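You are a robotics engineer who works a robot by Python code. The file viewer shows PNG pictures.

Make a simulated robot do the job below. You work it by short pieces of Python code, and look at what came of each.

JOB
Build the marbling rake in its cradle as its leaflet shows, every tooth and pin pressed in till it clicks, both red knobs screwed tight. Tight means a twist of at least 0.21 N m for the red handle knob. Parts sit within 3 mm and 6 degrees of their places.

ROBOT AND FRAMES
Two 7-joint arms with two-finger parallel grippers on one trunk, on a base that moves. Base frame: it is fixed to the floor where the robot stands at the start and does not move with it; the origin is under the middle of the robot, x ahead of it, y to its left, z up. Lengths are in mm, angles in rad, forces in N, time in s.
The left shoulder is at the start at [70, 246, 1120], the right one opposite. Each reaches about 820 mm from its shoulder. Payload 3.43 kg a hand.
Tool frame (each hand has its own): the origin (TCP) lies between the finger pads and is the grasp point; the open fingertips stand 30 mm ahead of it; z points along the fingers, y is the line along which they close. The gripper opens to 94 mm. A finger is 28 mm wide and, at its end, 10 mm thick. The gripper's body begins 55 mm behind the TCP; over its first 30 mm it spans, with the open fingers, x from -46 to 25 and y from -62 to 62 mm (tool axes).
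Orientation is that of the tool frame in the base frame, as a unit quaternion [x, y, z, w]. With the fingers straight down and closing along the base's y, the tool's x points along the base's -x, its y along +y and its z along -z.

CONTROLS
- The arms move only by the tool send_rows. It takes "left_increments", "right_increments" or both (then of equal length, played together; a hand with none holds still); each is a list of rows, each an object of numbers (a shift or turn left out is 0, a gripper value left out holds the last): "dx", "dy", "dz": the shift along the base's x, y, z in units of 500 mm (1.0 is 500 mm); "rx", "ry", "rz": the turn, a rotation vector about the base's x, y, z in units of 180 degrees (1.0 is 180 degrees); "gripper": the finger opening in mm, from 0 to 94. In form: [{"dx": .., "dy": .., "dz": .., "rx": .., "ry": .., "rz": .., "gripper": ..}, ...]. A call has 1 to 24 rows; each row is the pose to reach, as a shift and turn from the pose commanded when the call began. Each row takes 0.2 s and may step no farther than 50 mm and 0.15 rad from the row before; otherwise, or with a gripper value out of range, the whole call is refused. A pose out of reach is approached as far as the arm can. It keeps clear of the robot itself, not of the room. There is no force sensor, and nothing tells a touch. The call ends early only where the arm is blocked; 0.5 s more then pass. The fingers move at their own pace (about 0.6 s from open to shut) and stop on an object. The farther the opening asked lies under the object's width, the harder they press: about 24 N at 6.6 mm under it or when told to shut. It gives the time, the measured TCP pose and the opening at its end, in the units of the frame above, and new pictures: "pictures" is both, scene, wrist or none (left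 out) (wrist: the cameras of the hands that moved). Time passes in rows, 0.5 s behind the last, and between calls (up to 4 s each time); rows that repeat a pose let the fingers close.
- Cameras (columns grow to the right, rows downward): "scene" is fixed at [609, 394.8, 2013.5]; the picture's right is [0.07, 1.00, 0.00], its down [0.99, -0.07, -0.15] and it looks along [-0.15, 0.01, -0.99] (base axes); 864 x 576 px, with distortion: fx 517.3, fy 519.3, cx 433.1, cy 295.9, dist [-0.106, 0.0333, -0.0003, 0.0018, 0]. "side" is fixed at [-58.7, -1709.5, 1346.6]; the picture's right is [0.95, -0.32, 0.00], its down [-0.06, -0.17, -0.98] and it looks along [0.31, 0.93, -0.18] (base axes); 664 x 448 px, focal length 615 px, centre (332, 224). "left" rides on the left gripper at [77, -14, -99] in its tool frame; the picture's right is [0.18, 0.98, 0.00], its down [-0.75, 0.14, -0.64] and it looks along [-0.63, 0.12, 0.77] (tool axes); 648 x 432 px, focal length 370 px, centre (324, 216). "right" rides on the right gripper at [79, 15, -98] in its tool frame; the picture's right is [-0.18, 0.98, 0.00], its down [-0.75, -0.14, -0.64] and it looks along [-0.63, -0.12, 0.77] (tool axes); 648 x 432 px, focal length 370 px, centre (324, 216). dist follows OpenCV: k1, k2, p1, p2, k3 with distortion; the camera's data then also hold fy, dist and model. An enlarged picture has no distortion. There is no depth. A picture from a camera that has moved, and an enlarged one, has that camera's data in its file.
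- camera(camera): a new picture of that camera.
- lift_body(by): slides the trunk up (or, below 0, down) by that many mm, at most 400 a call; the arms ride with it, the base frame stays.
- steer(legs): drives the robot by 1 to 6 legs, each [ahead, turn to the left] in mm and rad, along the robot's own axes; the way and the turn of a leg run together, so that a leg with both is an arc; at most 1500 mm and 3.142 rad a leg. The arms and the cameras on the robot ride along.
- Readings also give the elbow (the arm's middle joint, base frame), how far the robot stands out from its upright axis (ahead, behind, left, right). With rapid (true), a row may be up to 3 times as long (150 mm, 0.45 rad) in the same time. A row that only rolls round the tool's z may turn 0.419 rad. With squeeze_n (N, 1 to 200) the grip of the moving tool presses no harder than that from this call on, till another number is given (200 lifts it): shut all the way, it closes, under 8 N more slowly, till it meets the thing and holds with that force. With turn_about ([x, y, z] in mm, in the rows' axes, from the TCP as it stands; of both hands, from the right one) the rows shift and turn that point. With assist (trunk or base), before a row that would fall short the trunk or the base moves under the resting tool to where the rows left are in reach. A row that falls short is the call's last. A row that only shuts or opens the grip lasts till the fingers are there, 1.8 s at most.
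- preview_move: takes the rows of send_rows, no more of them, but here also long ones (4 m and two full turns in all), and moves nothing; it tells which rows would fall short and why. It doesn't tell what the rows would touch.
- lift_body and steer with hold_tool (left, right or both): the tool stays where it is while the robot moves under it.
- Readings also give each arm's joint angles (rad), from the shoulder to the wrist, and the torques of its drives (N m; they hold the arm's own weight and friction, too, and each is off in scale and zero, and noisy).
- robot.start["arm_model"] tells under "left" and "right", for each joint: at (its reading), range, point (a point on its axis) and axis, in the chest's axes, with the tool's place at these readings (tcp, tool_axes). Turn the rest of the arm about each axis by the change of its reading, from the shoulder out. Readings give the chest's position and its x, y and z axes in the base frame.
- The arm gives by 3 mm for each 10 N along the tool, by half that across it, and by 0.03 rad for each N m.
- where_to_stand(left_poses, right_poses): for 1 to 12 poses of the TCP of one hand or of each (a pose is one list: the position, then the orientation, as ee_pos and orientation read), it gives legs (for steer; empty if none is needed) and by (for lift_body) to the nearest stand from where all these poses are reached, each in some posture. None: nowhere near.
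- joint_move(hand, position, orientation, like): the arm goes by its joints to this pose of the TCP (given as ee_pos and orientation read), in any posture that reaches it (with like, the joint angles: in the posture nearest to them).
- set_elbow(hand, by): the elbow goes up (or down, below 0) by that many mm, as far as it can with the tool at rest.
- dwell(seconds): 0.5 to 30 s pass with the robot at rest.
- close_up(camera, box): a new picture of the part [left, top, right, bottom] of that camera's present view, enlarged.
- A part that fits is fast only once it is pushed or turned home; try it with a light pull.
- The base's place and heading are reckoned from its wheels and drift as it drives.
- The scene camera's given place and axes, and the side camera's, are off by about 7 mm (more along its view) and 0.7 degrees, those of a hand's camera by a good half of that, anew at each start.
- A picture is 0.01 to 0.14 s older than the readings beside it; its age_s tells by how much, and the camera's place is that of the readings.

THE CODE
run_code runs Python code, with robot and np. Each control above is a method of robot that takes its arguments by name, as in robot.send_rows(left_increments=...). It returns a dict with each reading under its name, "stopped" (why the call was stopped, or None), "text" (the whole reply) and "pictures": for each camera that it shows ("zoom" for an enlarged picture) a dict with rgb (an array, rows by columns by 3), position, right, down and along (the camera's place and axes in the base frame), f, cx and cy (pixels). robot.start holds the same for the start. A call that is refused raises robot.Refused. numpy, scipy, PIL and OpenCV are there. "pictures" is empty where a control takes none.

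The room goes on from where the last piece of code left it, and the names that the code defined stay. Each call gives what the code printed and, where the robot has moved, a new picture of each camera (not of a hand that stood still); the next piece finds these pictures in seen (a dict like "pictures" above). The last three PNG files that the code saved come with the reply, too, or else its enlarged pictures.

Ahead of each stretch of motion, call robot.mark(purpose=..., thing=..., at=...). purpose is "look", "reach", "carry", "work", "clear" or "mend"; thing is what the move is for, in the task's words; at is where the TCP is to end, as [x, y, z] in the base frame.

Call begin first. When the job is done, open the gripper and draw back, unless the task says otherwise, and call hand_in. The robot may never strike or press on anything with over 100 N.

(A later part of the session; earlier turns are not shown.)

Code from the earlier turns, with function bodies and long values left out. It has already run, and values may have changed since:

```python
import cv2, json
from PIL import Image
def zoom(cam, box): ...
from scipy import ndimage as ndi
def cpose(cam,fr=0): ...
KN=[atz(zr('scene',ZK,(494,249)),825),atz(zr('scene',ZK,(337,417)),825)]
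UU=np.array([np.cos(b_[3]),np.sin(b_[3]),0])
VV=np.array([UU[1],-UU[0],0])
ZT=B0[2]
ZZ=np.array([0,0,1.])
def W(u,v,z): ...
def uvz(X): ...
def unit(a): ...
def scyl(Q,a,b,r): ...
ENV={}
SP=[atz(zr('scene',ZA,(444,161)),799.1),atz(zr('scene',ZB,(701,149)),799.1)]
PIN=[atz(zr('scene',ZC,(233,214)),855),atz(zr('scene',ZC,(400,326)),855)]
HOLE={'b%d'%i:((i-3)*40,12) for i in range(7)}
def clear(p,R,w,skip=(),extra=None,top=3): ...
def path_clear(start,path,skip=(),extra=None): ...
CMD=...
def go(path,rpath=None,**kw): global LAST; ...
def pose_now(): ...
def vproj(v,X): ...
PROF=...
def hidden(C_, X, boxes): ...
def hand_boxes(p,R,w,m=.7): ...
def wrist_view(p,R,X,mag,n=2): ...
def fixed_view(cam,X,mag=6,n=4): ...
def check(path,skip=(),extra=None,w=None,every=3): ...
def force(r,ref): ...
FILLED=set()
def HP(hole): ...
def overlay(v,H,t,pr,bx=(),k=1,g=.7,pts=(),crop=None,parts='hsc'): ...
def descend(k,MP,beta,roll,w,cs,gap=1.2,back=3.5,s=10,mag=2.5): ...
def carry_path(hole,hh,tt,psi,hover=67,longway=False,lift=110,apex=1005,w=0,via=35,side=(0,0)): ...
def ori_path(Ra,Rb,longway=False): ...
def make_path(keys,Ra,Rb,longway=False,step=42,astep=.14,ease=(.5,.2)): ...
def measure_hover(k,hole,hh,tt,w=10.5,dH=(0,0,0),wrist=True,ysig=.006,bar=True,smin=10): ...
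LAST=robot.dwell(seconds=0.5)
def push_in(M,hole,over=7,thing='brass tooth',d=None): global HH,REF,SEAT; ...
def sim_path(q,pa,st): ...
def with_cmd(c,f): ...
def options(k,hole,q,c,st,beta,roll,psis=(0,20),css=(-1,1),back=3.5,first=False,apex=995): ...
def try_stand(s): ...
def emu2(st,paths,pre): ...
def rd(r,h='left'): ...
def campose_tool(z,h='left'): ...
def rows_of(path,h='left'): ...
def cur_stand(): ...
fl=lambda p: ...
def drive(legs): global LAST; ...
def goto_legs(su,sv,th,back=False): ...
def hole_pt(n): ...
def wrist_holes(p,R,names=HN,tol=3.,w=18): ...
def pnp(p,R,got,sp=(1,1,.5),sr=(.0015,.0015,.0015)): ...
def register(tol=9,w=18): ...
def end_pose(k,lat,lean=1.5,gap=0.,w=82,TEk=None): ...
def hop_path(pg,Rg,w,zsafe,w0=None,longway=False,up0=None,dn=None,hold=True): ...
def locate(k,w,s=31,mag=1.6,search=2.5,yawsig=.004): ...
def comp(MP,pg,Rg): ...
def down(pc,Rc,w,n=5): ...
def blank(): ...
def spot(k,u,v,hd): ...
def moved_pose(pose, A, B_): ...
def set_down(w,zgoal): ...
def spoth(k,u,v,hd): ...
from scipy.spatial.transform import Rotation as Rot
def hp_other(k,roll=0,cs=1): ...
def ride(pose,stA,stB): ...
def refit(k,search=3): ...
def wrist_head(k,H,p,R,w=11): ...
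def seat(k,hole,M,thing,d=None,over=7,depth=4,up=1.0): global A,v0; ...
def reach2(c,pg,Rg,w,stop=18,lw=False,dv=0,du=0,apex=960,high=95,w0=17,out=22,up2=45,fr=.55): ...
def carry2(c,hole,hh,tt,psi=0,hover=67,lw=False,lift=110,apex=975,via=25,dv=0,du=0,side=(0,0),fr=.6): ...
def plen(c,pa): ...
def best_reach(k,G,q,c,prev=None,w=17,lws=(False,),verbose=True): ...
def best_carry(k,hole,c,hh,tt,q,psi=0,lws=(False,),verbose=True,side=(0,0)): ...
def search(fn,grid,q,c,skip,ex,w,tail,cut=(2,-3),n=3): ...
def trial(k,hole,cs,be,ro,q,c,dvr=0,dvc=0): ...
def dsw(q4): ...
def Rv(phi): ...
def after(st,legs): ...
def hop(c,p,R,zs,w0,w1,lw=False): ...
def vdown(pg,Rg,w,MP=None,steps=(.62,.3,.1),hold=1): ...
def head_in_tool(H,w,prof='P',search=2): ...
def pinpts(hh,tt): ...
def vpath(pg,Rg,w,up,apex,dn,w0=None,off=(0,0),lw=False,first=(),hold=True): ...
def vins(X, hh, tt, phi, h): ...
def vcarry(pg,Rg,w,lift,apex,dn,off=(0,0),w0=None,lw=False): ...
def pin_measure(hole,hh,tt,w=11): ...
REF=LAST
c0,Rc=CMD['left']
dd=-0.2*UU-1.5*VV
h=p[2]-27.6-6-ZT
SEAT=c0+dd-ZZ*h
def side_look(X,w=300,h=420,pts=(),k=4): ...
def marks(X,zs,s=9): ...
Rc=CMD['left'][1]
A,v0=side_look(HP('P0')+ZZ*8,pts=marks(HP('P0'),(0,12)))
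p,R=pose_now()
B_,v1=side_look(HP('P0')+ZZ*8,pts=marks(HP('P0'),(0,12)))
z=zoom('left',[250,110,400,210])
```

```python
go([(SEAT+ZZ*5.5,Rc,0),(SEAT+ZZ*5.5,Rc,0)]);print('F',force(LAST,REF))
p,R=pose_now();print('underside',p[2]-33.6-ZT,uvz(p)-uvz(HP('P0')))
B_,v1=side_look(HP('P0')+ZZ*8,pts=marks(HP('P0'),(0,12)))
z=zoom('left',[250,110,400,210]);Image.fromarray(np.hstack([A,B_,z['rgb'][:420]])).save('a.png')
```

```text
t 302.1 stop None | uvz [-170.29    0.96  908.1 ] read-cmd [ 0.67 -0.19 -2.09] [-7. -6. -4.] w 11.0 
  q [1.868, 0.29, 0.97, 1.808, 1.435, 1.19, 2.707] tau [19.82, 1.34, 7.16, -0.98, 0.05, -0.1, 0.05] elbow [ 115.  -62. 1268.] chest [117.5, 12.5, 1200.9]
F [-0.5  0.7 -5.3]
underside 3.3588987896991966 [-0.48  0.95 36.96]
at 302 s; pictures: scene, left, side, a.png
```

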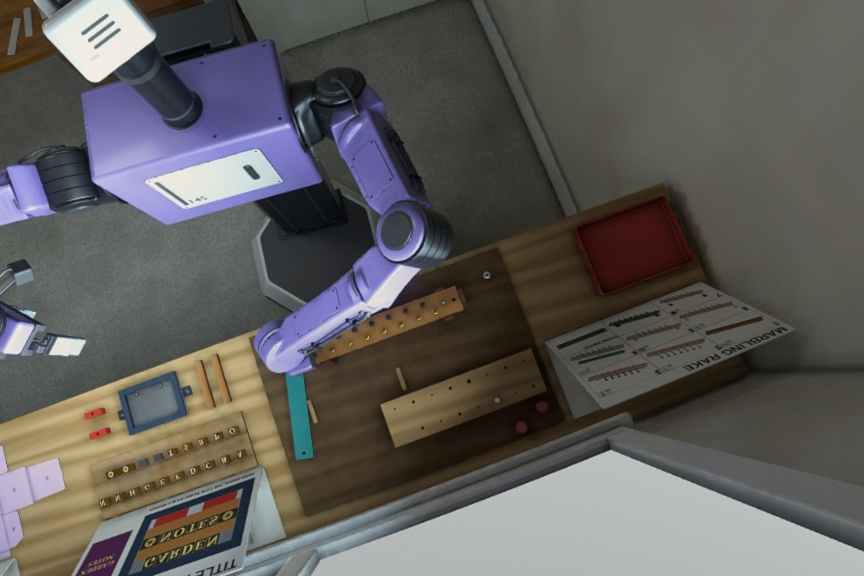

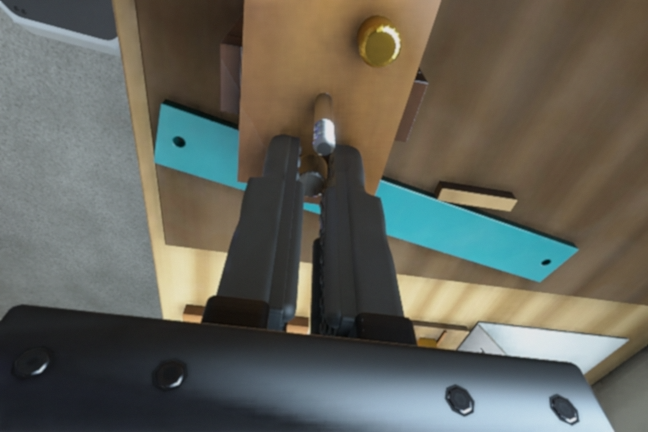

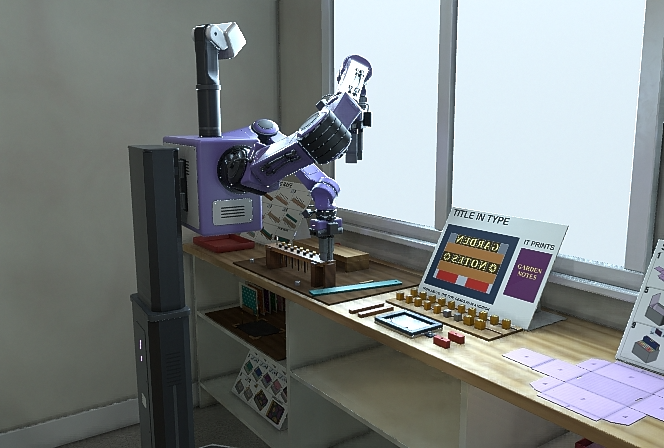

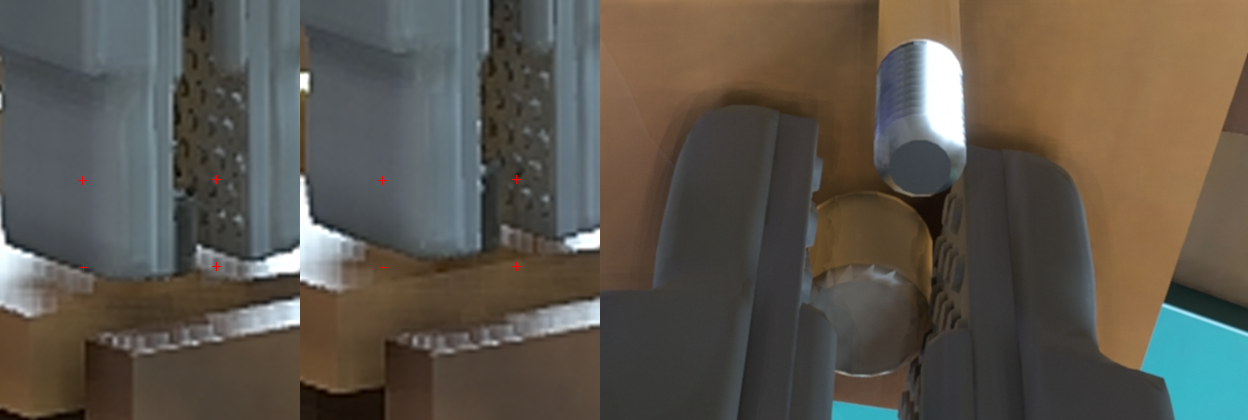

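```python
robot.mark(purpose='clear',thing='pin',at=fl(SEAT+ZZ*30))
go([(SEAT+ZZ*1,Rc,0),(SEAT-ZZ*1,Rc,0),(SEAT-ZZ*1,Rc,0),(SEAT-ZZ*1,Rc,18)])
def pin_placed(i,hole):
    u,v=HOLE[hole];ENV['pin%d'%i]=lambda Q,u=u,v=v:np.minimum(scyl(Q,[u,v,871],[u,v,883],6),scyl(Q,[u,v,827],[u,v,871],4));FILLED.add(hole)
pin_placed(0,'P0')
Hp=PIN[1]-ZZ*6+np.array([.1,.3,0]);pg=Hp+ZZ*27.2
path=vcarry(pg+ZZ*25,Rv(0),18,(14,38),950,20,off=(0,0))
print([uvz(x[0]).round().tolist() for x in path])
s=check(path,skip=('mat','table'));blank()
```

```text
t 303.4 stop None | uvz [-172.58    0.58  903.8 ] read-cmd [ 0.96 -2.49  0.11] [-7. -3. -4.] w 17.7 
  q [1.857, 0.281, 0.969, 1.801, 1.428, 1.185, 2.714] tau [17.44, 1.19, 5.84, -1.16, -0.05, -0.1, 0.07] elbow [ 114.  -62. 1265.] chest [117.3, 12.9, 1200.8]
code17:10: RuntimeWarning: invalid value encountered in divide
  def unit(a): a=np.asarray(a,float);return a/np.linalg.norm(a)
numpy/linalg/_linalg.py:2431: RuntimeWarning: invalid value encountered in det
  r = _umath_linalg.det(a, signature=signature)
Traceback (most recent call last):
  File "code178", line 5, in vcarry
    pa=pre+make_path(keys,Rc0,Rg,lw);return pa+[pa[-1]]
           ~~~~~~~~~^^^^^^^^^^^^^^^^
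  File "code63", line 16, in make_path
    if max(np.linalg.norm(rv(a,b)) for a,b in zip(Rs[:-1],Rs[1:]))<.148: return pa
       ~~~^^^^^^^^^^^^^^^^^^^^^^^^^^^^^^^^^^^^^^^^^^^^^^^^^^^^^^^^
  File "code63", line 16, in <genexpr>
    if max(np.linalg.norm(rv(a,b)) for a,b in zip(Rs[:-1],Rs[1:]))<.148: return pa
                          ~~^^^^^
  File "code21", line 3, in rv
    def rv(Ra,Rb): return Rot.from_matrix(Rb@Ra.T).as_rotvec()
                          ~~~~~~~~~~~~~~~^^^^^^^^^
numpy.linalg.LinAlgError: SVD did not converge
at 303 s; pictures: scene, left, side
```

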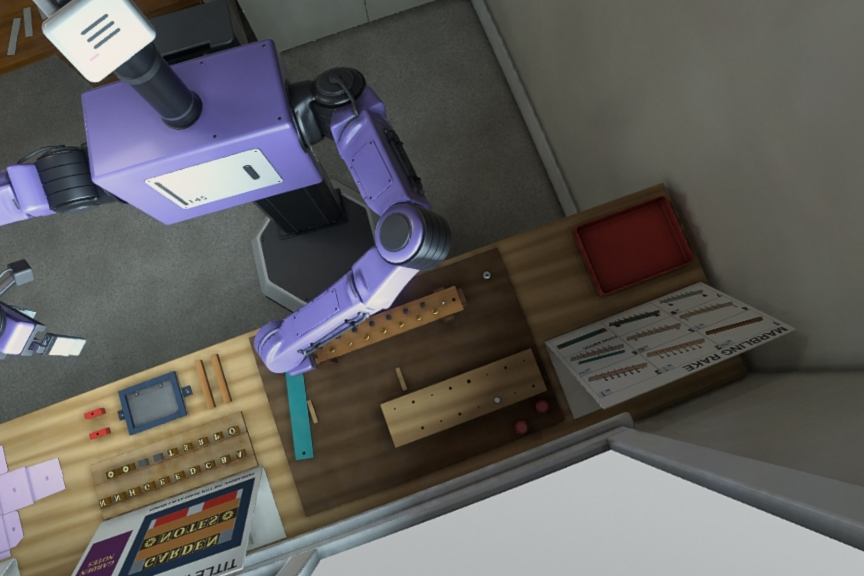

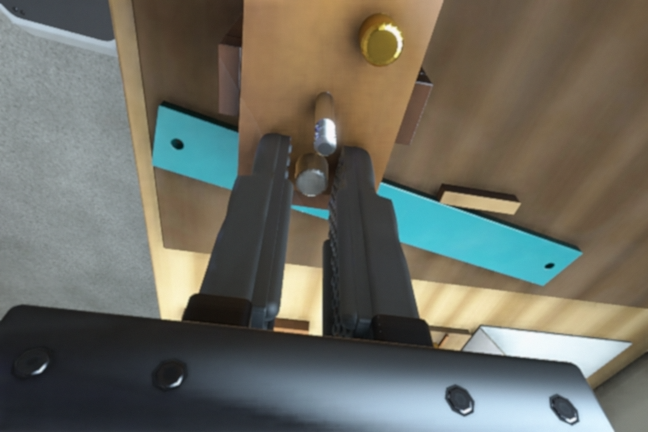

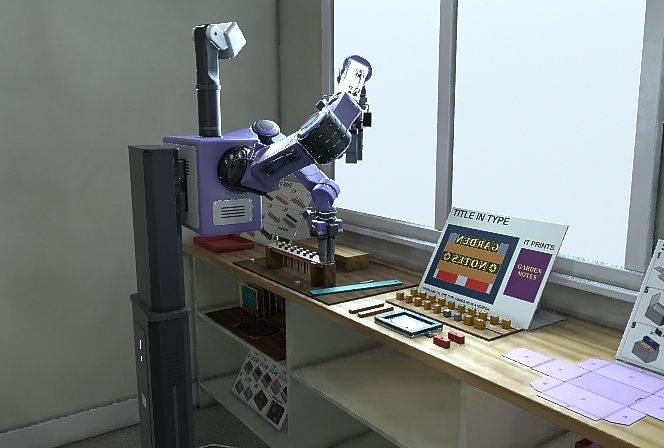

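```python
RB=Rot.from_rotvec([.005,.003,.003]).as_matrix()
path=vcarry(pg+ZZ*25,RB@Rv(0),18,(14,40),955,18,off=(0,0))
print([uvz(x[0]).round().tolist() for x in path])
s=check(path,skip=('mat','table'))
cl=path_clear(CMD['left'],path,('mat','table'),None)
if 'every row' in s and min(cl[2:-3])[0]>12:
    robot.mark(purpose='reach',thing='pin',at=fl(pg));go(path)
    p,R=pose_now();got=wrist_holes(p,R,tol=2.5,w=18);p2,R2=pnp(p,R,got);p,R,h=head_in_tool(Hp,17.7)
    B_,v1=side_look(HP('P0')+ZZ*8,pts=marks(HP('P0'),(0,12)));Image.fromarray(B_).save('b.png')
```

```text
[[-170.0, 0.0, 918.0], [-170.0, 0.0, 944.0], [-154.0, 11.0, 951.0], [-121.0, 34.0, 953.0], [-87.0, 57.0, 954.0], [-53.0, 80.0, 954.0], [-20.0, 103.0, 953.0], [14.0, 126.0, 950.0], [47.0, 148.0, 945.0], [81.0, 171.0, 940.0], [114.0, 194.0, 933.0], [147.0, 216.0, 925.0], [172.0, 233.0, 919.0], [182.0, 240.0, 909.0], [182.0, 240.0, 901.0], [182.0, 240.0, 901.0]]
16 rows; clear: pin0:3 stud-1:12 stud-1:14 stud-1:18 stud-1:39 BF:52 BG:68 rack:78 rack:72 rack:66 rack:60 pin1:43 pin1:34 pin1:24 pin1:16 pin1:16
  sim err 0.0 min margin [0.99 0.7  1.55 0.67 1.17 1.44 0.31] end [1.65 0.6  0.89 0.79 1.69 1.41 1.32] [ 201.93  -75.72 1202.5 ]
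   every row is in reach
t 306.9 stop None | uvz [182.05 240.13 900.1 ] read-cmd [-0.04  0.29 -1.01] [-5. -0. -9.] w 17.7 
  q [1.656, 0.6, 0.874, 0.791, 1.709, 1.401, 1.312] tau [22.52, -0.49, 3.98, -2.45, -0.09, -0.09, 0.07] elbow [ 206.  -80. 1205.] chest [116.1, 13.6, 1202.1]
pnp ['ra3', 'ra5', 'rb3', 'rb5'] shift [ 0.85 -0.74  0.77] rot mrad [-0.6  0.1  0.7] rms 0.15
head in tool [ 1.14  0.71 51.09] by readings [-0.26  1.38 51.09] (36, 0.2)
at 307 s; pictures: scene, left, side, a.png, b.png
```

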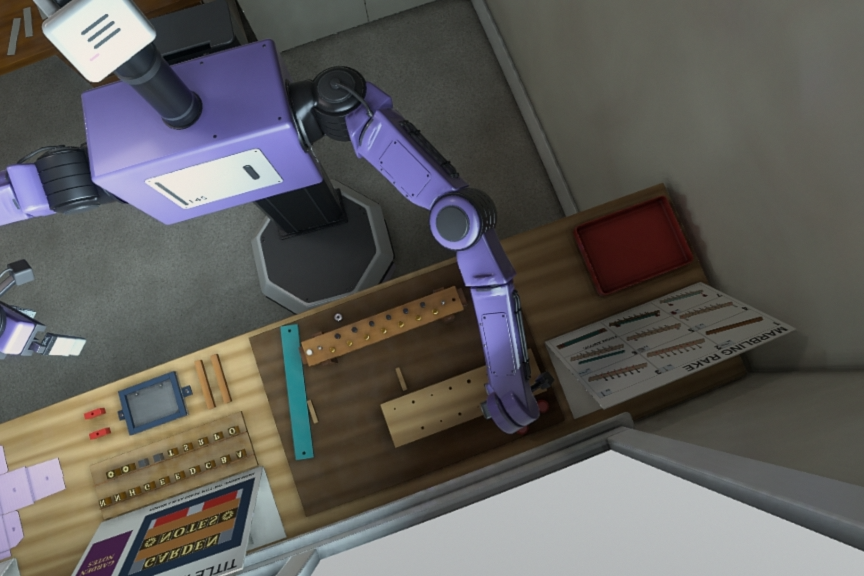

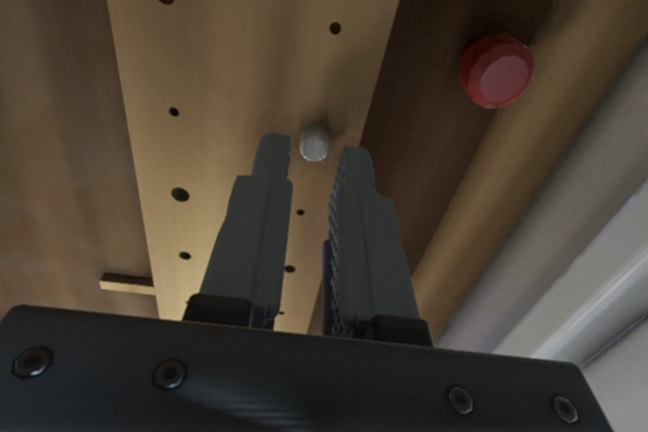

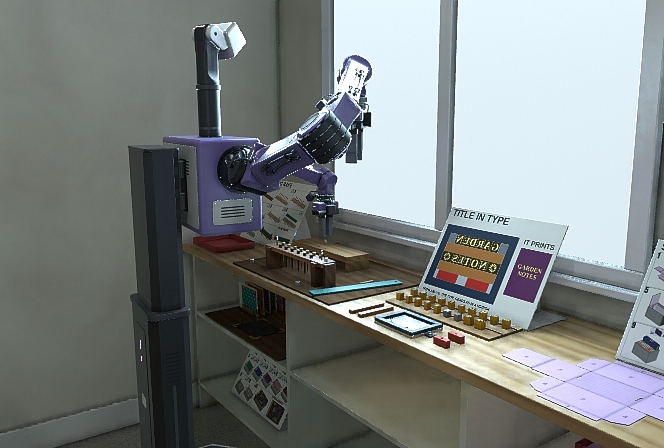

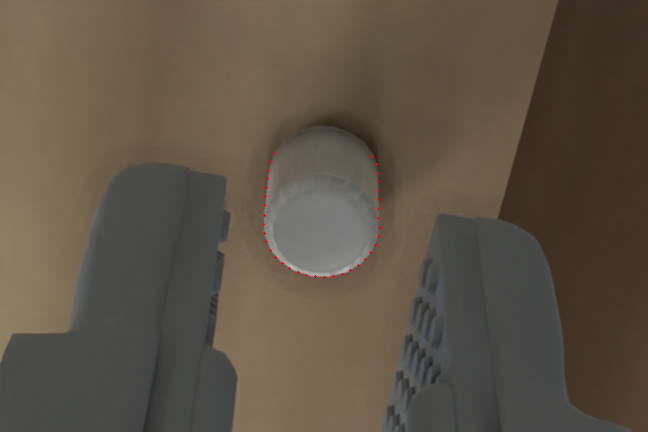

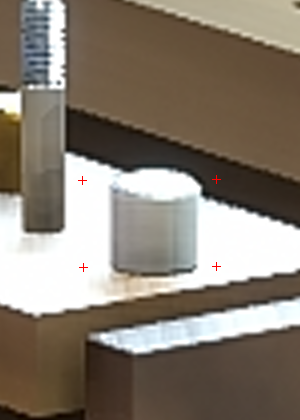

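```python
vdown(pg,Rv(0),18,(p2,R2),steps=(.6,.2));p,R,h=head_in_tool(Hp,17.7)
got=wrist_holes(p,R,tol=2.5,w=18);p3,R3=pnp(p,R,got)
VK1=wrist_view(p3,R3,KN[1]-ZZ*10,2.6);Image.fromarray(overlay(VK1,None,None,None,(),1,.6,[(KN[1]-ZZ*z,(0,255,0)) for z in (0,12,38)])).save('b.png')
if abs(h[1])<1.3 and abs(h[2]-27.2)<1.5:
    pc,Rc=CMD['left'];REFG=LAST;go([(pc,Rc,0)]);print('F',force(LAST,REFG))
    HH=R3.T@(Hp-p3)*[1,0,1];TT=unit(R3.T@(-ZZ)*[1,0,1]);print(HH,TT)
    pb,Rb=vins(HP('P1'),HH,TT,0,56);Rb=RB@Rb
    path=vcarry(pb,Rb,0,(12,38,66),988,30,off=(15,0))
    s=check(path,skip=('pin1','mat','table'),extra=pinpts(HH,TT),w=11)
```

```text
t 308.0 stop None | uvz [182.54 239.54 878.  ] read-cmd [-1.14 -0.26  1.56] [-6.  3. -2.] w 17.7 
  q [1.59, 0.574, 0.89, 0.73, 1.726, 1.37, 1.309] tau [22.39, -0.98, 3.71, -2.79, 0.04, -0.12, 0.05] elbow [ 195.  -70. 1187.] chest [116.1, 13.5, 1202.1]
head in tool [-0.5   0.42 28.13] by readings [-1.03  1.02 28.15] (29, 0.38)
pnp ['ra3', 'ra5', 'rb3', 'rb5'] shift [ 0.9  -0.56 -0.33] rot mrad [ 0.1 -0.1 -0.1] rms 0.13
t 308.6 stop None | uvz [182.79 239.73 877.5 ] read-cmd [-1.04  0.04  1.06] [-5.  2. -2.] w 10.9 
  q [1.588, 0.574, 0.89, 0.726, 1.726, 1.37, 1.307] tau [22.49, -1.18, 3.43, -2.54, 0.01, 0.05, 0.08] elbow [ 195.  -70. 1187.] chest [116.2, 13.5, 1202.1]
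F [-0.3  0.9 -0.2]
[-0.23  0.   27.82] [-0.  0.  1.]
13 rows; clear: rack:-8 rack:-7 rack:7 rack:27 rack:39 rack:51 rack:67 beam:55 beam:36 stud1:20 beam:14 beam:6 beam:6
  sim err 0.0 min margin [0.5  0.98 1.68 0.38 1.15 1.16 1.19] end [2.37 1.46 0.57 2.13 1.04 1.62 1.81] [ 360.76 -264.49 1218.95]
   every row is in reach
at 309 s; pictures: scene, left, side, a.png, b.png
```

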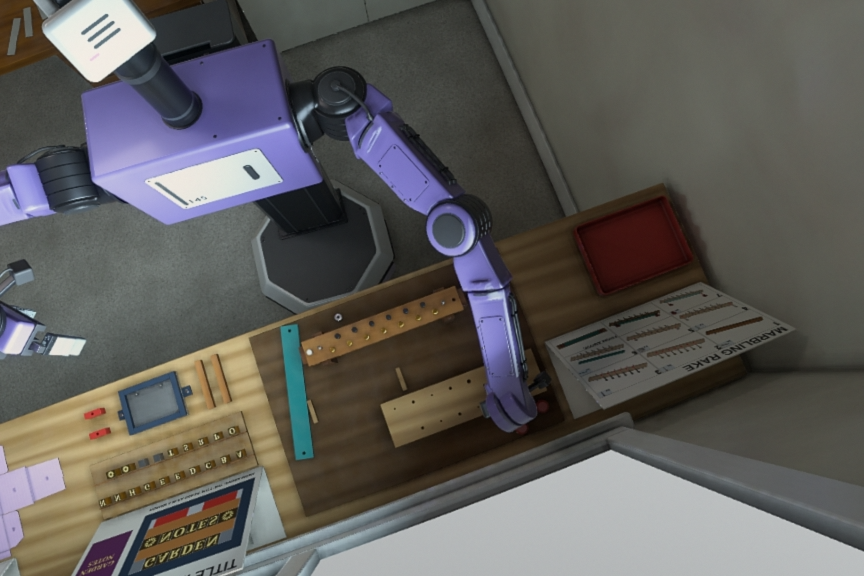

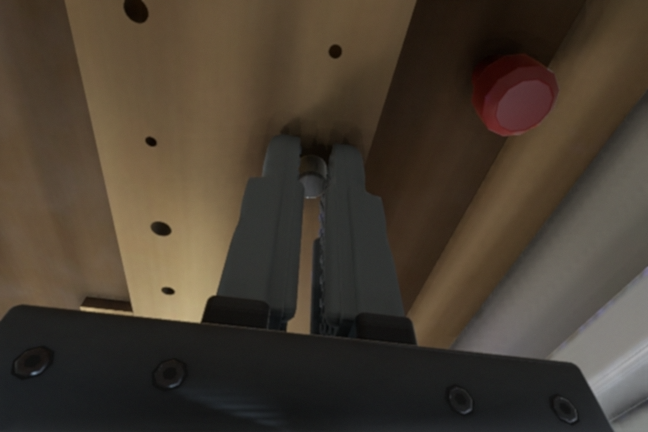

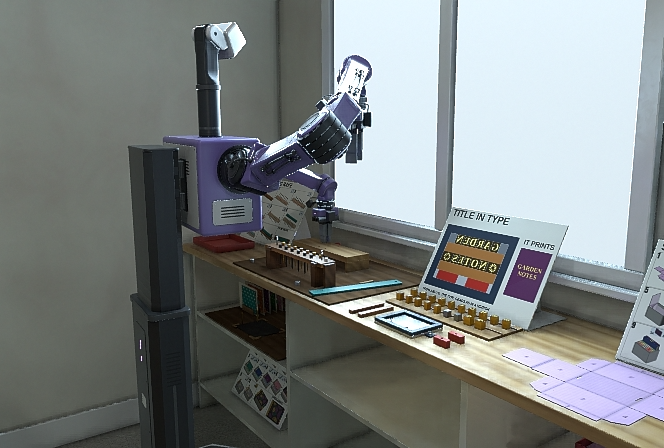

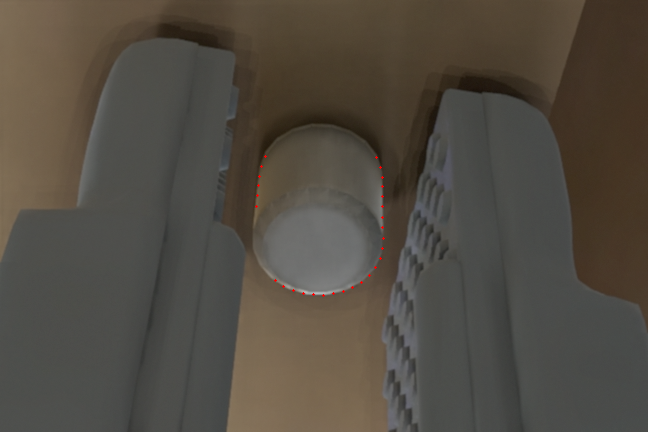

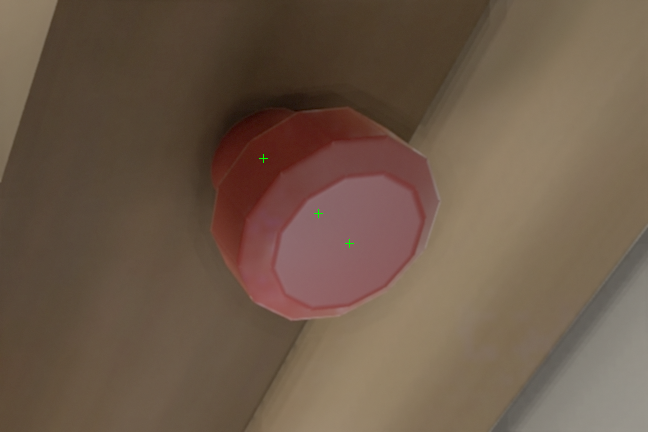

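```python
robot.mark(purpose='carry',thing='pin',at=fl(pb-ZZ*50))
go(path);M=pin_measure('P1',HH,TT)
```

```text
t 311.9 stop None | uvz [169.02  -0.35 955.  ] read-cmd [0.01 0.51 0.12] [-6. -3.  3.] w 10.9 
  q [2.492, 1.454, 0.445, 2.136, 1.059, 1.607, 1.815] tau [10.9, -10.78, 6.34, 0.48, -0.07, 0.04, 0.04] elbow [ 361. -270. 1224.] chest [118.1, 11.8, 1199.5]
readings: tip-hole [-0.27 -0.07  6.39] pose-cmd [-0.07 -0.24  0.39] [-5.5 -4.   1.3]
fit: head-hole [-0.52 -0.13 56.96] tip-hole [ 0.47 -0.57  6.97] (98, 0.68)
at 312 s; pictures: scene, left, side, a.png
```

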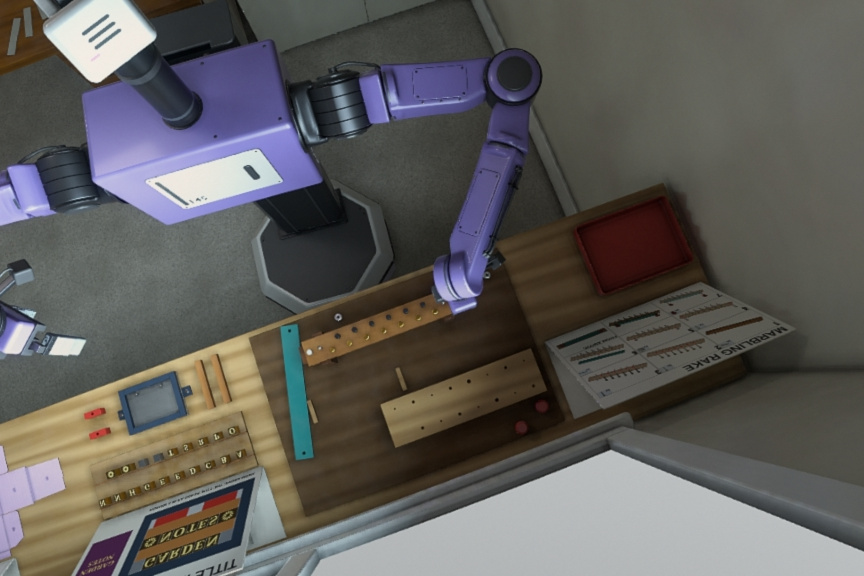

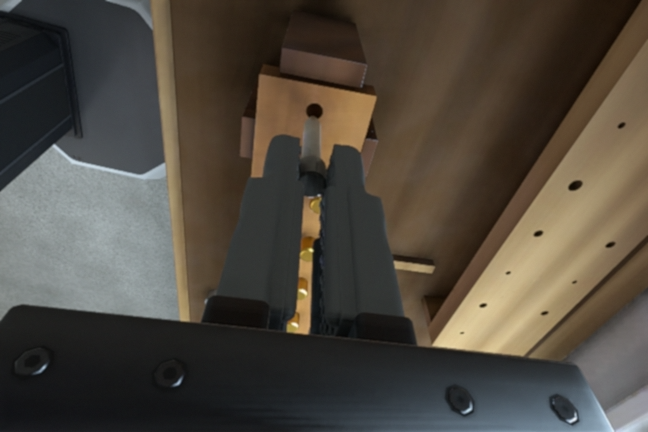

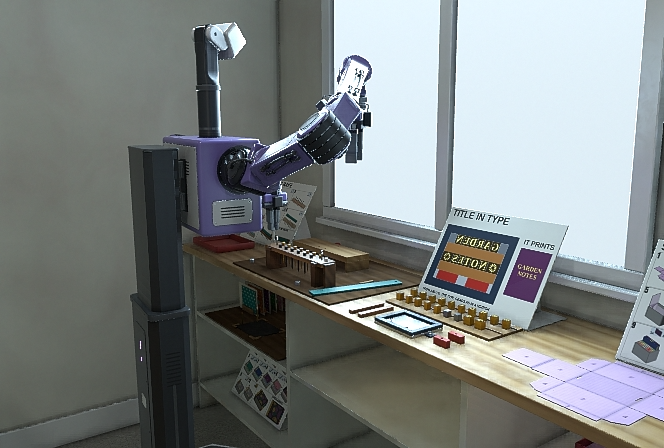

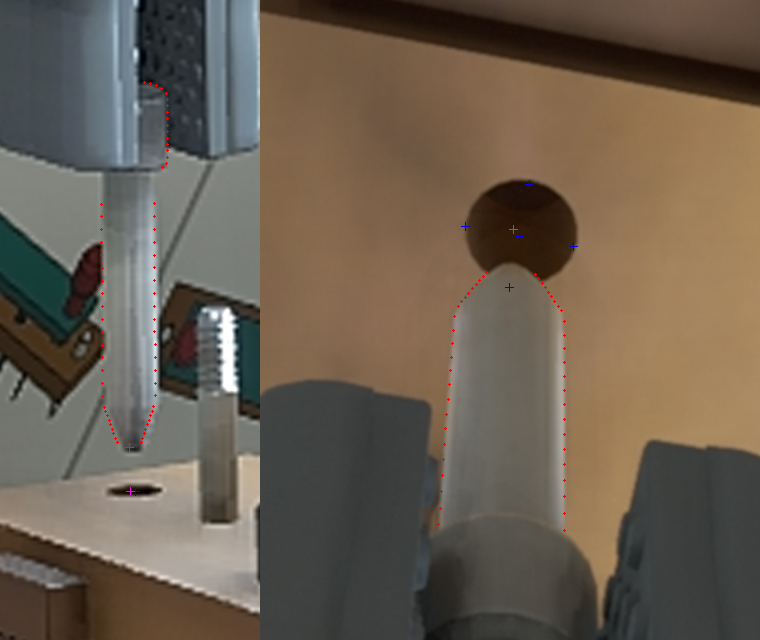

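```python
c0,Rc=CMD['left'];REF=LAST;dd=.4*VV;h=M['H'][2]-6-ZT-.3;SEAT=c0+dd-ZZ*h;robot.mark(purpose='work',thing='pin',at=fl(SEAT))
go([(c0+dd-ZZ*4,Rc,0),(c0+dd-ZZ*9,Rc,0),(c0+dd-ZZ*13,Rc,0)]);F=force(LAST,REF);p,R=pose_now();print('F',F,'went',M['p'][2]-p[2],uvz(p)-uvz(M['p']))
if F[2]<5 and M['p'][2]-p[2]>10.5:
    go([(SEAT+ZZ*24,Rc,0),(SEAT+ZZ*9,Rc,0),(SEAT+ZZ*2,Rc,0),(SEAT-ZZ*3,Rc,0),(SEAT-ZZ*7,Rc,0),(SEAT-ZZ*7,Rc,0)]);print('F',force(LAST,REF))
    p,R=pose_now();print('underside',p[2]-33.8-ZT,uvz(p)-uvz(HP('P1')))
    A,v0=side_look(HP('P1')+ZZ*8,pts=marks(HP('P1'),(0,12)))
    go([(SEAT-ZZ*2,Rc,0),(SEAT+ZZ*4,Rc,0),(SEAT+ZZ*4,Rc,0)]);print('F',force(LAST,REF))
    B_,v1=side_look(HP('P1')+ZZ*8,pts=marks(HP('P1'),(0,12)))
    z=zoom('left',[250,110,400,210]);Image.fromarray(np.hstack([A,B_,z['rgb'][:420]])).save('a.png')
```

```text
t 312.9 stop None | uvz [170.2   -0.09 941.5 ] read-cmd [-0.47  1.6  -0.38] [-6. -3.  3.] w 10.9 
  q [2.454, 1.438, 0.438, 2.126, 1.07, 1.55, 1.841] tau [9.97, -11.18, 6.33, 0.14, 0.04, -0.13, 0.1] elbow [ 361. -267. 1225.] chest [117.9, 11.9, 1199.5]
F [ 0.8 -0.6  1.4] went 13.364653749471813 [  1.56  -0.77 -13.36]
t 314.6 stop None | uvz [168.19  -0.7  903.5 ] read-cmd [-0.47 -0.5   6.27] [-3. -6.  1.] w 10.9 
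  q [2.314, 1.363, 0.44, 2.087, 1.107, 1.367, 1.936] tau [4.98, -7.32, 2.02, 0.82, 0.29, -0.33, 0.1] elbow [ 350. -244. 1229.] chest [115.5, 12.5, 1200.3]
F [ 3.1 -0.4 17.4]
underside -1.5484233361358974 [-0.31 -0.47 32.25]
t 315.5 stop None | uvz [170.28  -0.7  907.5 ] read-cmd [-1.07  1.5  -0.73] [-6. -3.  4.] w 10.9 
  q [2.339, 1.379, 0.436, 2.093, 1.103, 1.395, 1.916] tau [12.05, -10.6, 6.78, 0.41, -0.06, 0.04, 0.06] elbow [ 356. -250. 1229.] chest [117.2, 12.7, 1199.9]
F [-0.1 -0.  -1.9]
at 315 s; pictures: scene, left, side, a.png
```

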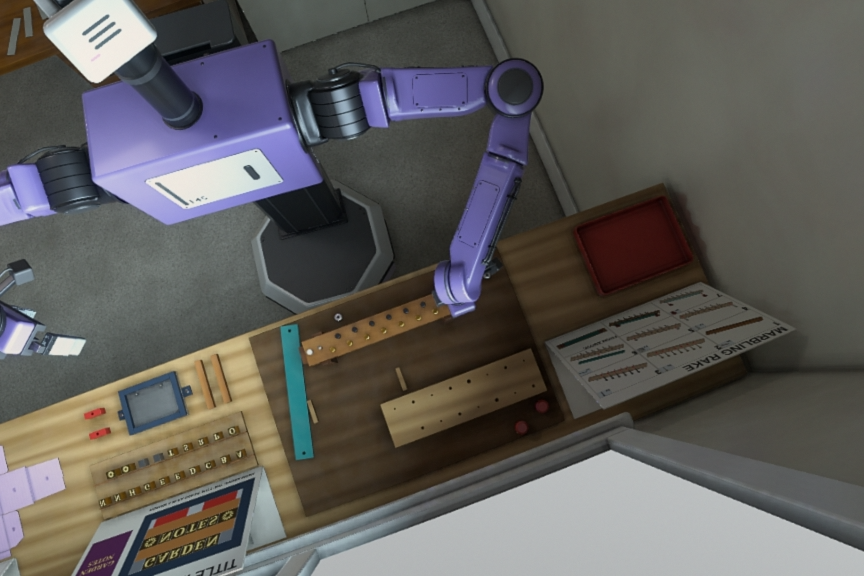

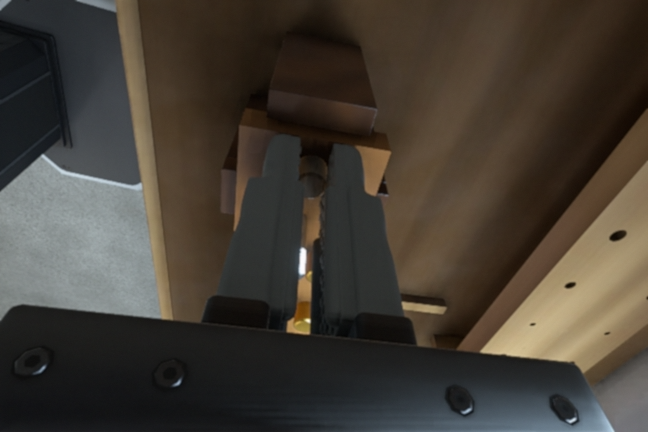

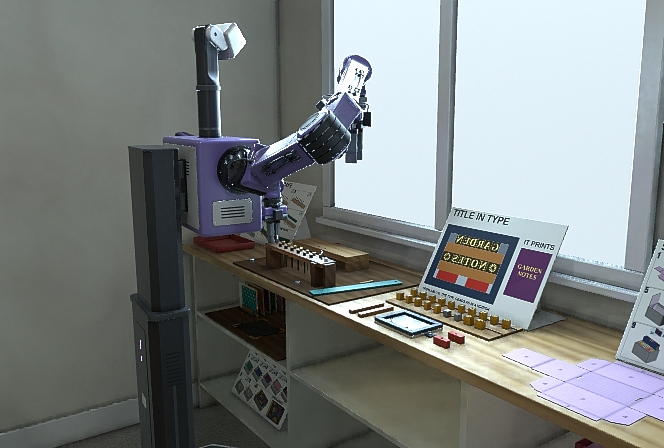

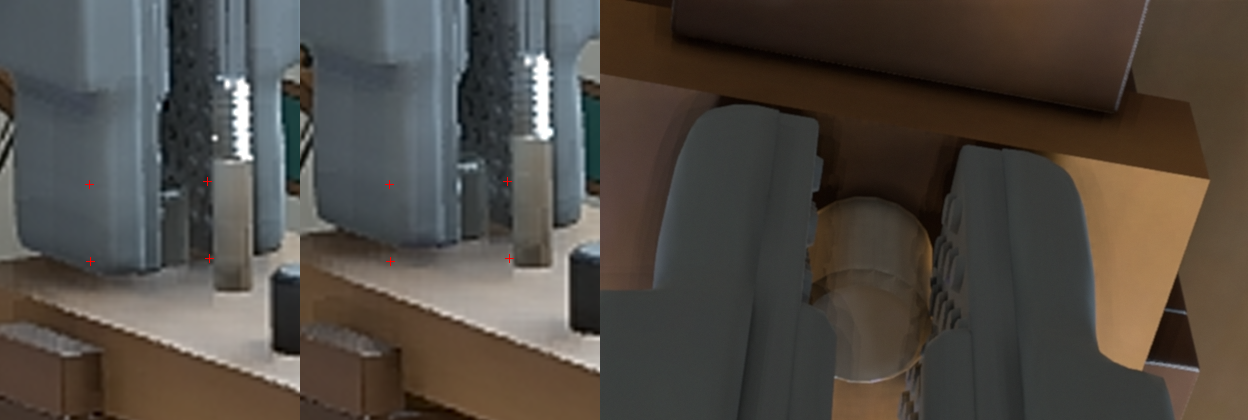

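```python
robot.mark(purpose='clear',thing='pin',at=fl(SEAT+ZZ*30))
go([(SEAT+ZZ*0,Rc,0),(SEAT-ZZ*1.5,Rc,0),(SEAT-ZZ*1.5,Rc,0),(SEAT-ZZ*1.5,Rc,18)]);pin_placed(1,'P1')
for ph in (0,-8,-12,-16,-20): print(ph,clear(W(143,0,904),Rv(ph),21,skip=('beam','stud1','leg1'),top=3),clear(W(-143,0,904),Rv(180-ph),21,skip=('beam','stud-1','leg-1'),top=3))
ims=[]
for i in (0,1):
    v=fixed_view('scene',SP[i]);ring=[(SP[i]+r_*(np.cos(a)*UU+np.sin(a)*VV),(255,0,0)) for r_ in (8,3.3) for a in np.arange(4)*np.pi/2]
    ims.append(overlay(v,None,None,None,(),6,.8,ring,(SP[i],420,420)))
v=fixed_view('side',SP[0]);ims.append(overlay(v,None,None,None,(),4,.8,marks(SP[0],(0,-12),8),(SP[0],300,420)))
Image.fromarray(np.hstack(ims)).save('a.png')
```

```text
t 316.5 stop None | uvz [167.55   0.36 902.3 ] read-cmd [ 0.73 -0.81 -0.43] [-5. -2. -6.] w 17.6 
  q [2.318, 1.365, 0.438, 2.087, 1.108, 1.368, 1.927] tau [10.51, -9.96, 6.33, 0.42, -0.06, -0.07, 0.08] elbow [ 352. -247. 1230.] chest [117.5, 12.7, 1200.0]
0 [(3.1, 'BD'), (9.9, 'pin1'), (23.0, 'KB')] [(3.1, 'BE'), (9.9, 'pin0'), (23.0, 'KD')]
-8 [(4.6, 'BD'), (7.6, 'pin1'), (20.9, 'KB')] [(4.6, 'BE'), (7.6, 'pin0'), (20.9, 'KD')]
-12 [(5.5, 'BD'), (6.5, 'pin1'), (19.6, 'KB')] [(5.5, 'BE'), (6.5, 'pin0'), (19.6, 'KD')]
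-16 [(5.5, 'pin1'), (6.6, 'BD'), (18.2, 'KB')] [(5.5, 'pin0'), (6.6, 'BE'), (18.2, 'KD')]
-20 [(4.6, 'pin1'), (7.7, 'BD'), (17.0, 'KB')] [(4.6, 'pin0'), (7.7, 'BE'), (17.0, 'KD')]
at 317 s; pictures: scene, left, side, a.png
```

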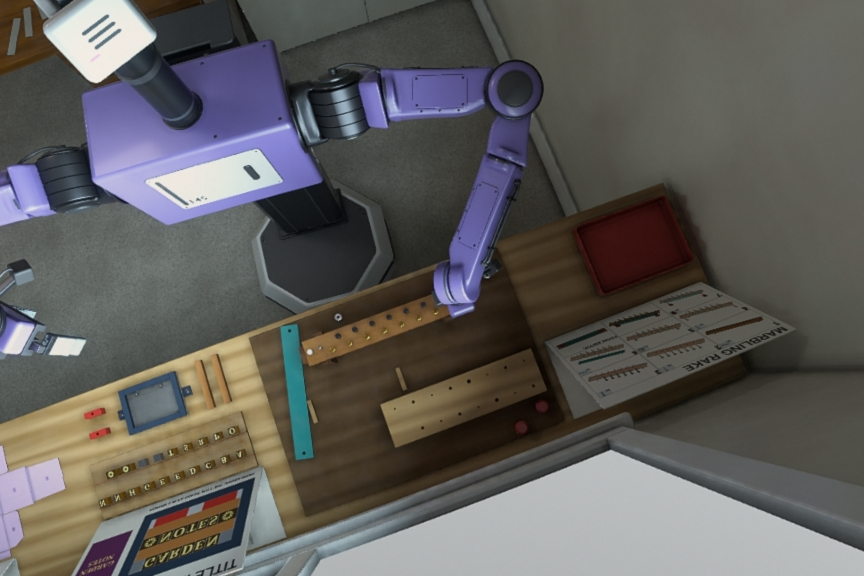

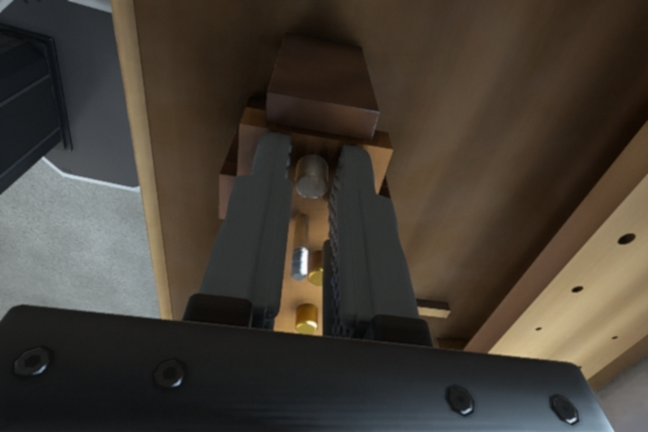

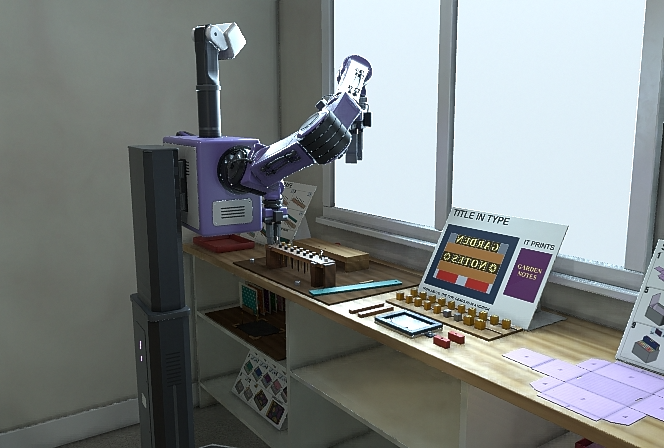

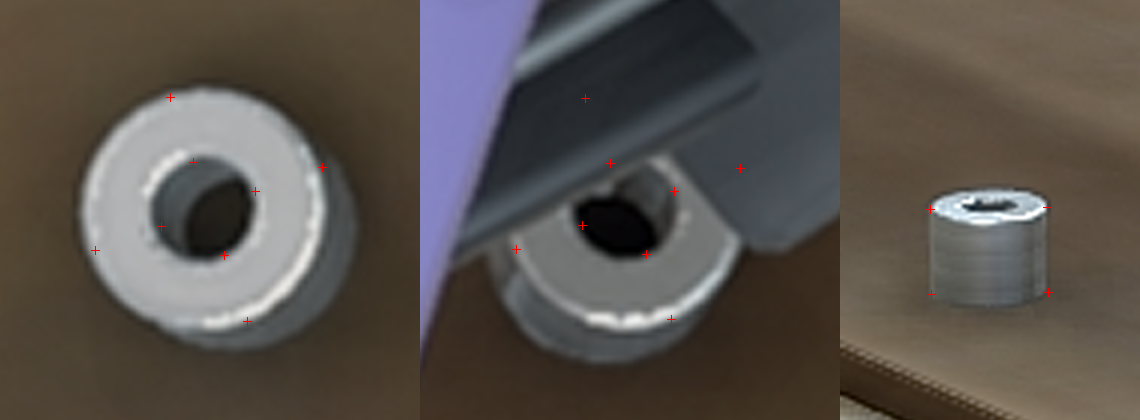

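```python
PROF['S']=dict(head=[(-6,7.5),(-5.5,8),(5.6,8),(6,7.6)],rs=.5,L=8,cone=1,rt=.3)
Hs=SP[1]-ZZ*6;pg=Hs+ZZ*27;Rg=Rv(-14)
path=vcarry(pg+ZZ*20,RB@Rg,23,(14,),925,45,off=(12,0),w0=18)
print([uvz(x[0]).round().tolist() for x in path])
s=check(path,skip=('mat','table'));cl=path_clear(CMD['left'],path,('mat','table'),None)
```

```text
[[169.0, -0.0, 917.0], [181.0, -4.0, 925.0], [214.0, -14.0, 925.0], [244.0, -25.0, 912.0], [265.0, -35.0, 887.0], [270.0, -38.0, 862.0], [270.0, -38.0, 847.0], [270.0, -38.0, 840.0], [270.0, -38.0, 840.0]]
9 rows; clear: pin1:3 pin1:8 pin1:16 stop1:30 stop1:48 sp1:33 sp1:18 sp1:12 sp1:12
  sim err 0.0 min margin [0.48 0.66 2.03 0.4  1.77 1.06 1.1 ] end [2.4  1.88 0.38 1.97 0.73 1.57 1.73] [ 360.33 -346.47 1125.  ]
   every row is in reach
at 317 s; pictures: scene, side
```

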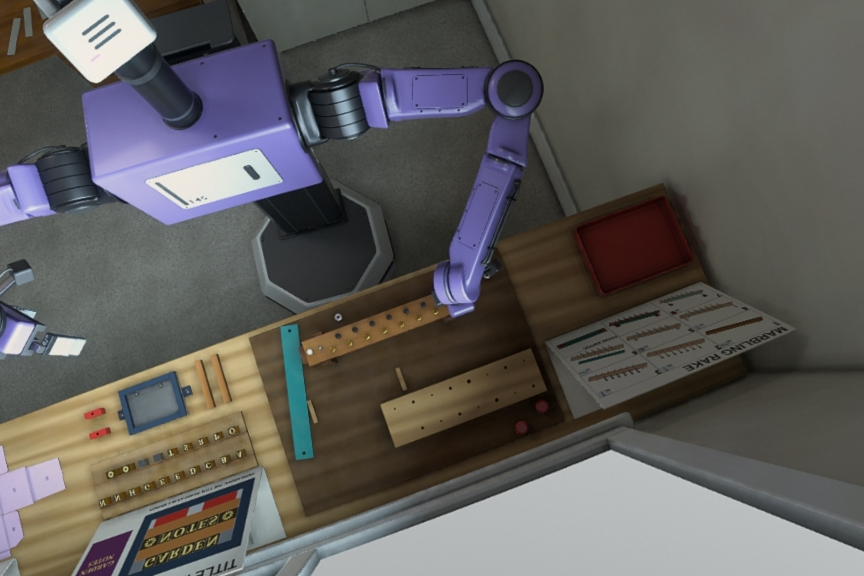

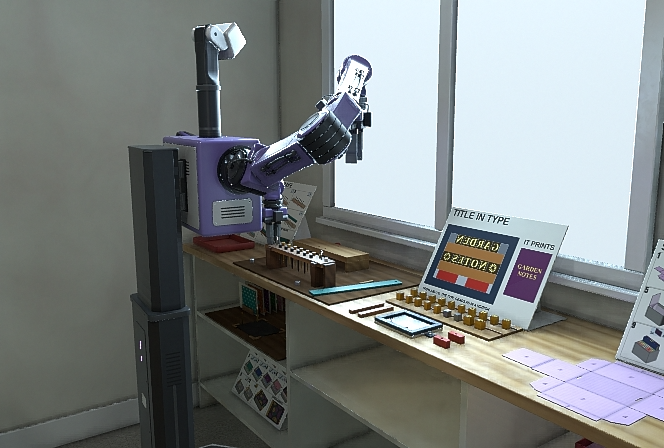

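```python
path=vcarry(pg+ZZ*20,RB@Rg,23,(20,),930,45,off=(12,0),w0=18)
robot.mark(purpose='reach',thing='spacer',at=fl(pg));go(path)
p,R,h=head_in_tool(Hs,22.7,'S')
B_,v1=side_look(HP('P1')+ZZ*8,pts=marks(HP('P1'),(0,12)));Image.fromarray(B_).save('b.png')
```

```text
t 318.6 stop None | uvz [266.6  -38.32 841.1 ] read-cmd [ 0.55 -3.34  1.09] [-5.  1. -1.] w 22.8 
  q [2.47, 1.932, 0.346, 1.977, 0.672, 1.641, 1.679] tau [7.05, -12.3, 6.3, 1.88, -0.09, -0.11, 0.07] elbow [ 354. -354. 1110.] chest [117.2, 12.8, 1200.0]
head in tool [ 0.77  1.05 47.86] by readings [ 2.44  1.36 47.91] (45, 0.59)
at 319 s; pictures: scene, left, side, a.png, b.png
```

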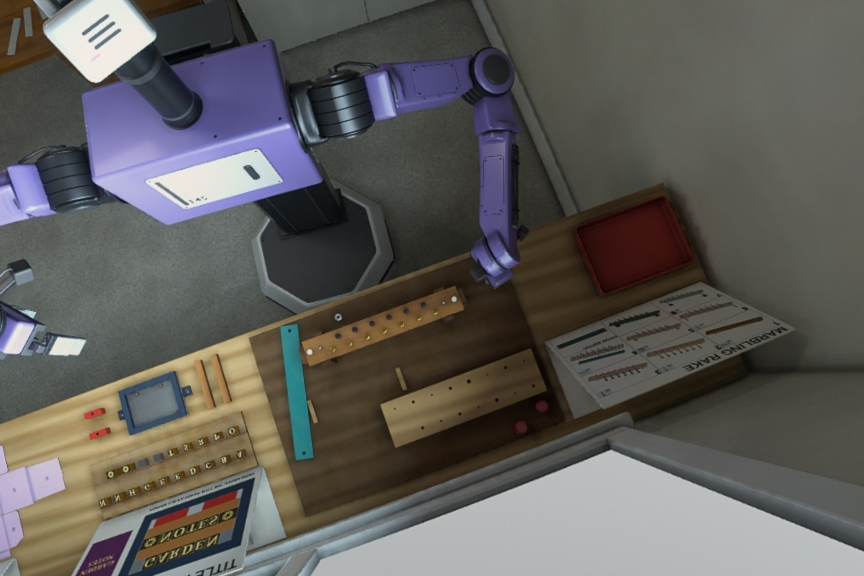

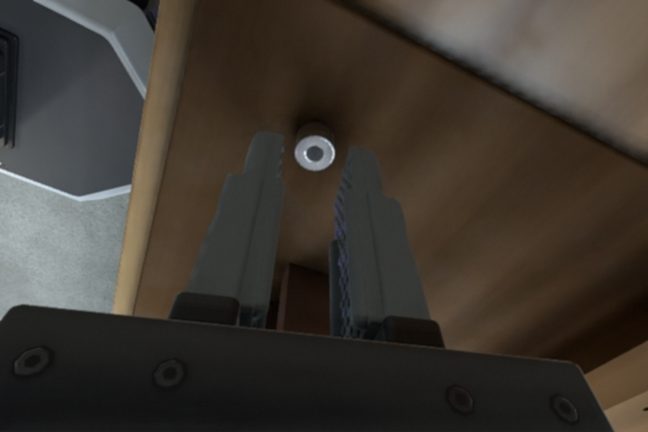

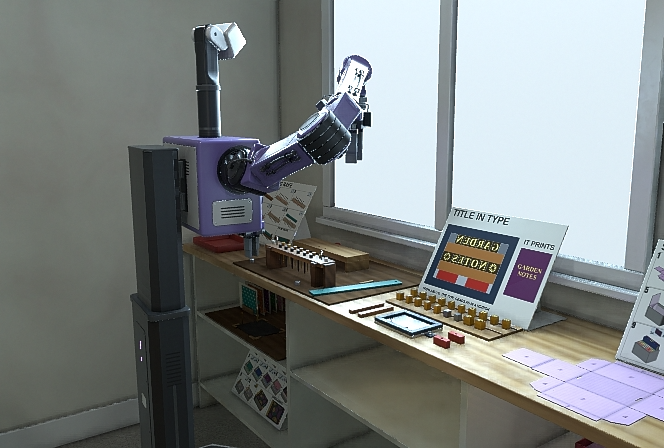

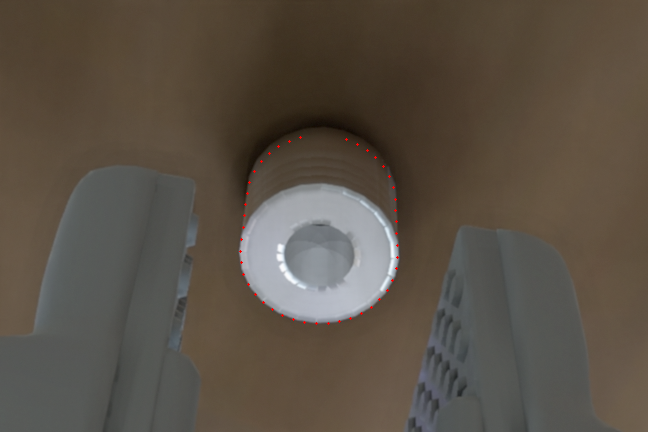

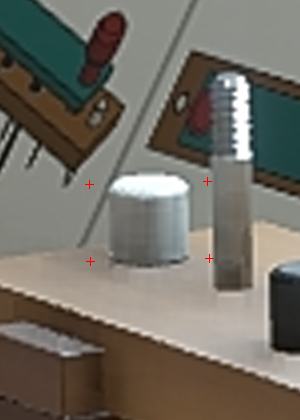

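```python
def ring_fit(v,X,rads,ax=(UU,VV),search=2.5,bx=(),arc=None):
    img=np.asarray(v['z']['rgb'],float);sc=v['z']['f']/np.linalg.norm(X-v['C'])
    g=np.sqrt(sum(ndi.gaussian_gradient_magnitude(img[...,c],max(1.2,.12*sc))**2 for c in range(3)));g=np.minimum(g,np.percentile(g,97))
    an=np.arange(72)*np.pi/36 if arc is None else arc
    P=np.vstack([X+dz*np.cross(ax[0],ax[1])*np.sign(np.cross(ax[0],ax[1])[2])+r*(np.cos(an)[:,None]*ax[0]+np.sin(an)[:,None]*ax[1]) for r,dz in rads])
    if len(bx): P=P[~hidden(v['C'],P,bx)]
    best=np.zeros(2)
    for st_,rg in ((.25,search),(.05,.3)):
        gr=np.arange(-rg,rg+1e-6,st_);D=best+np.stack(np.meshgrid(gr,gr),-1).reshape(-1,2)
        uv=vproj(v,P[None]+(D[:,:1]*ax[0]+D[:,1:]*ax[1])[:,None]);s=ndi.map_coordinates(g,[uv[...,1],uv[...,0]],order=1).mean(1);best=D[s.argmax()]
    d=best[0]*ax[0]+best[1]*ax[1];return X+d,P+d
def dots(v,P,k=1,g=.7,pts=(),crop=None):
    im=np.clip((np.asarray(v['z']['rgb'],float)/255)**g*255,0,255).astype(np.uint8)
    if k!=1: im=cv2.resize(im,None,fx=k,fy=k,interpolation=cv2.INTER_CUBIC)
    if P is not None:
        for q in (vproj(v,P)+.5)*k-.5: cv2.circle(im,tuple(int(round(c)) for c in q),1,(255,0,0),-1)
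    for X,col in pts: cv2.drawMarker(im,tuple(int(round(c)) for c in (vproj(v,X)+.5)*k-.5),col,cv2.MARKER_CROSS,9,1)
    if crop is not None:
        c=(vproj(v,crop[0])+.5)*k;im=cv2.getRectSubPix(im,tuple(crop[1:]),(float(round(c[0]))+.5*(1-crop[1]%2),float(round(c[1]))+.5*(1-crop[2]%2)))
    return im
def spacer_in_tool(Xtop,w):
    p,R=pose_now();v=wrist_view(p,R,Xtop,4);X,P=ring_fit(v,Xtop,[(8,-.4),(3.4,-.3)],bx=hand_boxes(p,R,w),search=3)
    h=R.T@(X-p);print('top in tool',h,'shift',X-Xtop);Image.fromarray(dots(v,P[::2])).save('a.png');return p,R,X,h
p,R,X,h=spacer_in_tool(SP[1],22.7)
pg=X+ZZ*21;vdown(pg,Rg,23,(p,R),steps=(.55,.2))
p,R,X,h=spacer_in_tool(X,22.7)
if abs(h[1])<2.5 and abs(h[0])<3 and abs(h[2]-21)<1.8:
    pc,Rc=CMD['left'];go([(pc,Rc,0)])
    p,R=pose_now();v=wrist_view(p,R,p+R@(h*[1,0,1]),4);X,P=ring_fit(v,p+R@(h*[1,0,1]),[(8,-.4),(3.4,-.3)],bx=hand_boxes(p,R,15),search=1.5);hs=R.T@(X-p);print('gripped top in tool',hs);Image.fromarray(dots(v,P[::2])).save('b.png')
```

```text
top in tool [ 1.19  1.03 41.91] shift [ 0.37 -1.25  0.  ]
t 319.8 stop None | uvz [271.54 -37.03 817.3 ] read-cmd [ 0.21  0.17 -1.8 ] [-4. -5. -3.] w 22.8 
  q [2.532, 1.939, 0.239, 1.927, 0.675, 1.569, 1.696] tau [6.19, -13.15, 6.34, 2.37, -0.07, -0.12, 0.03] elbow [ 354. -352. 1101.] chest [117.3, 12.7, 1200.1]
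top in tool [-0.75 -1.47 18.76] shift [-0.64  0.91  0.  ]
at 320 s; pictures: scene, left, side, a.png
```

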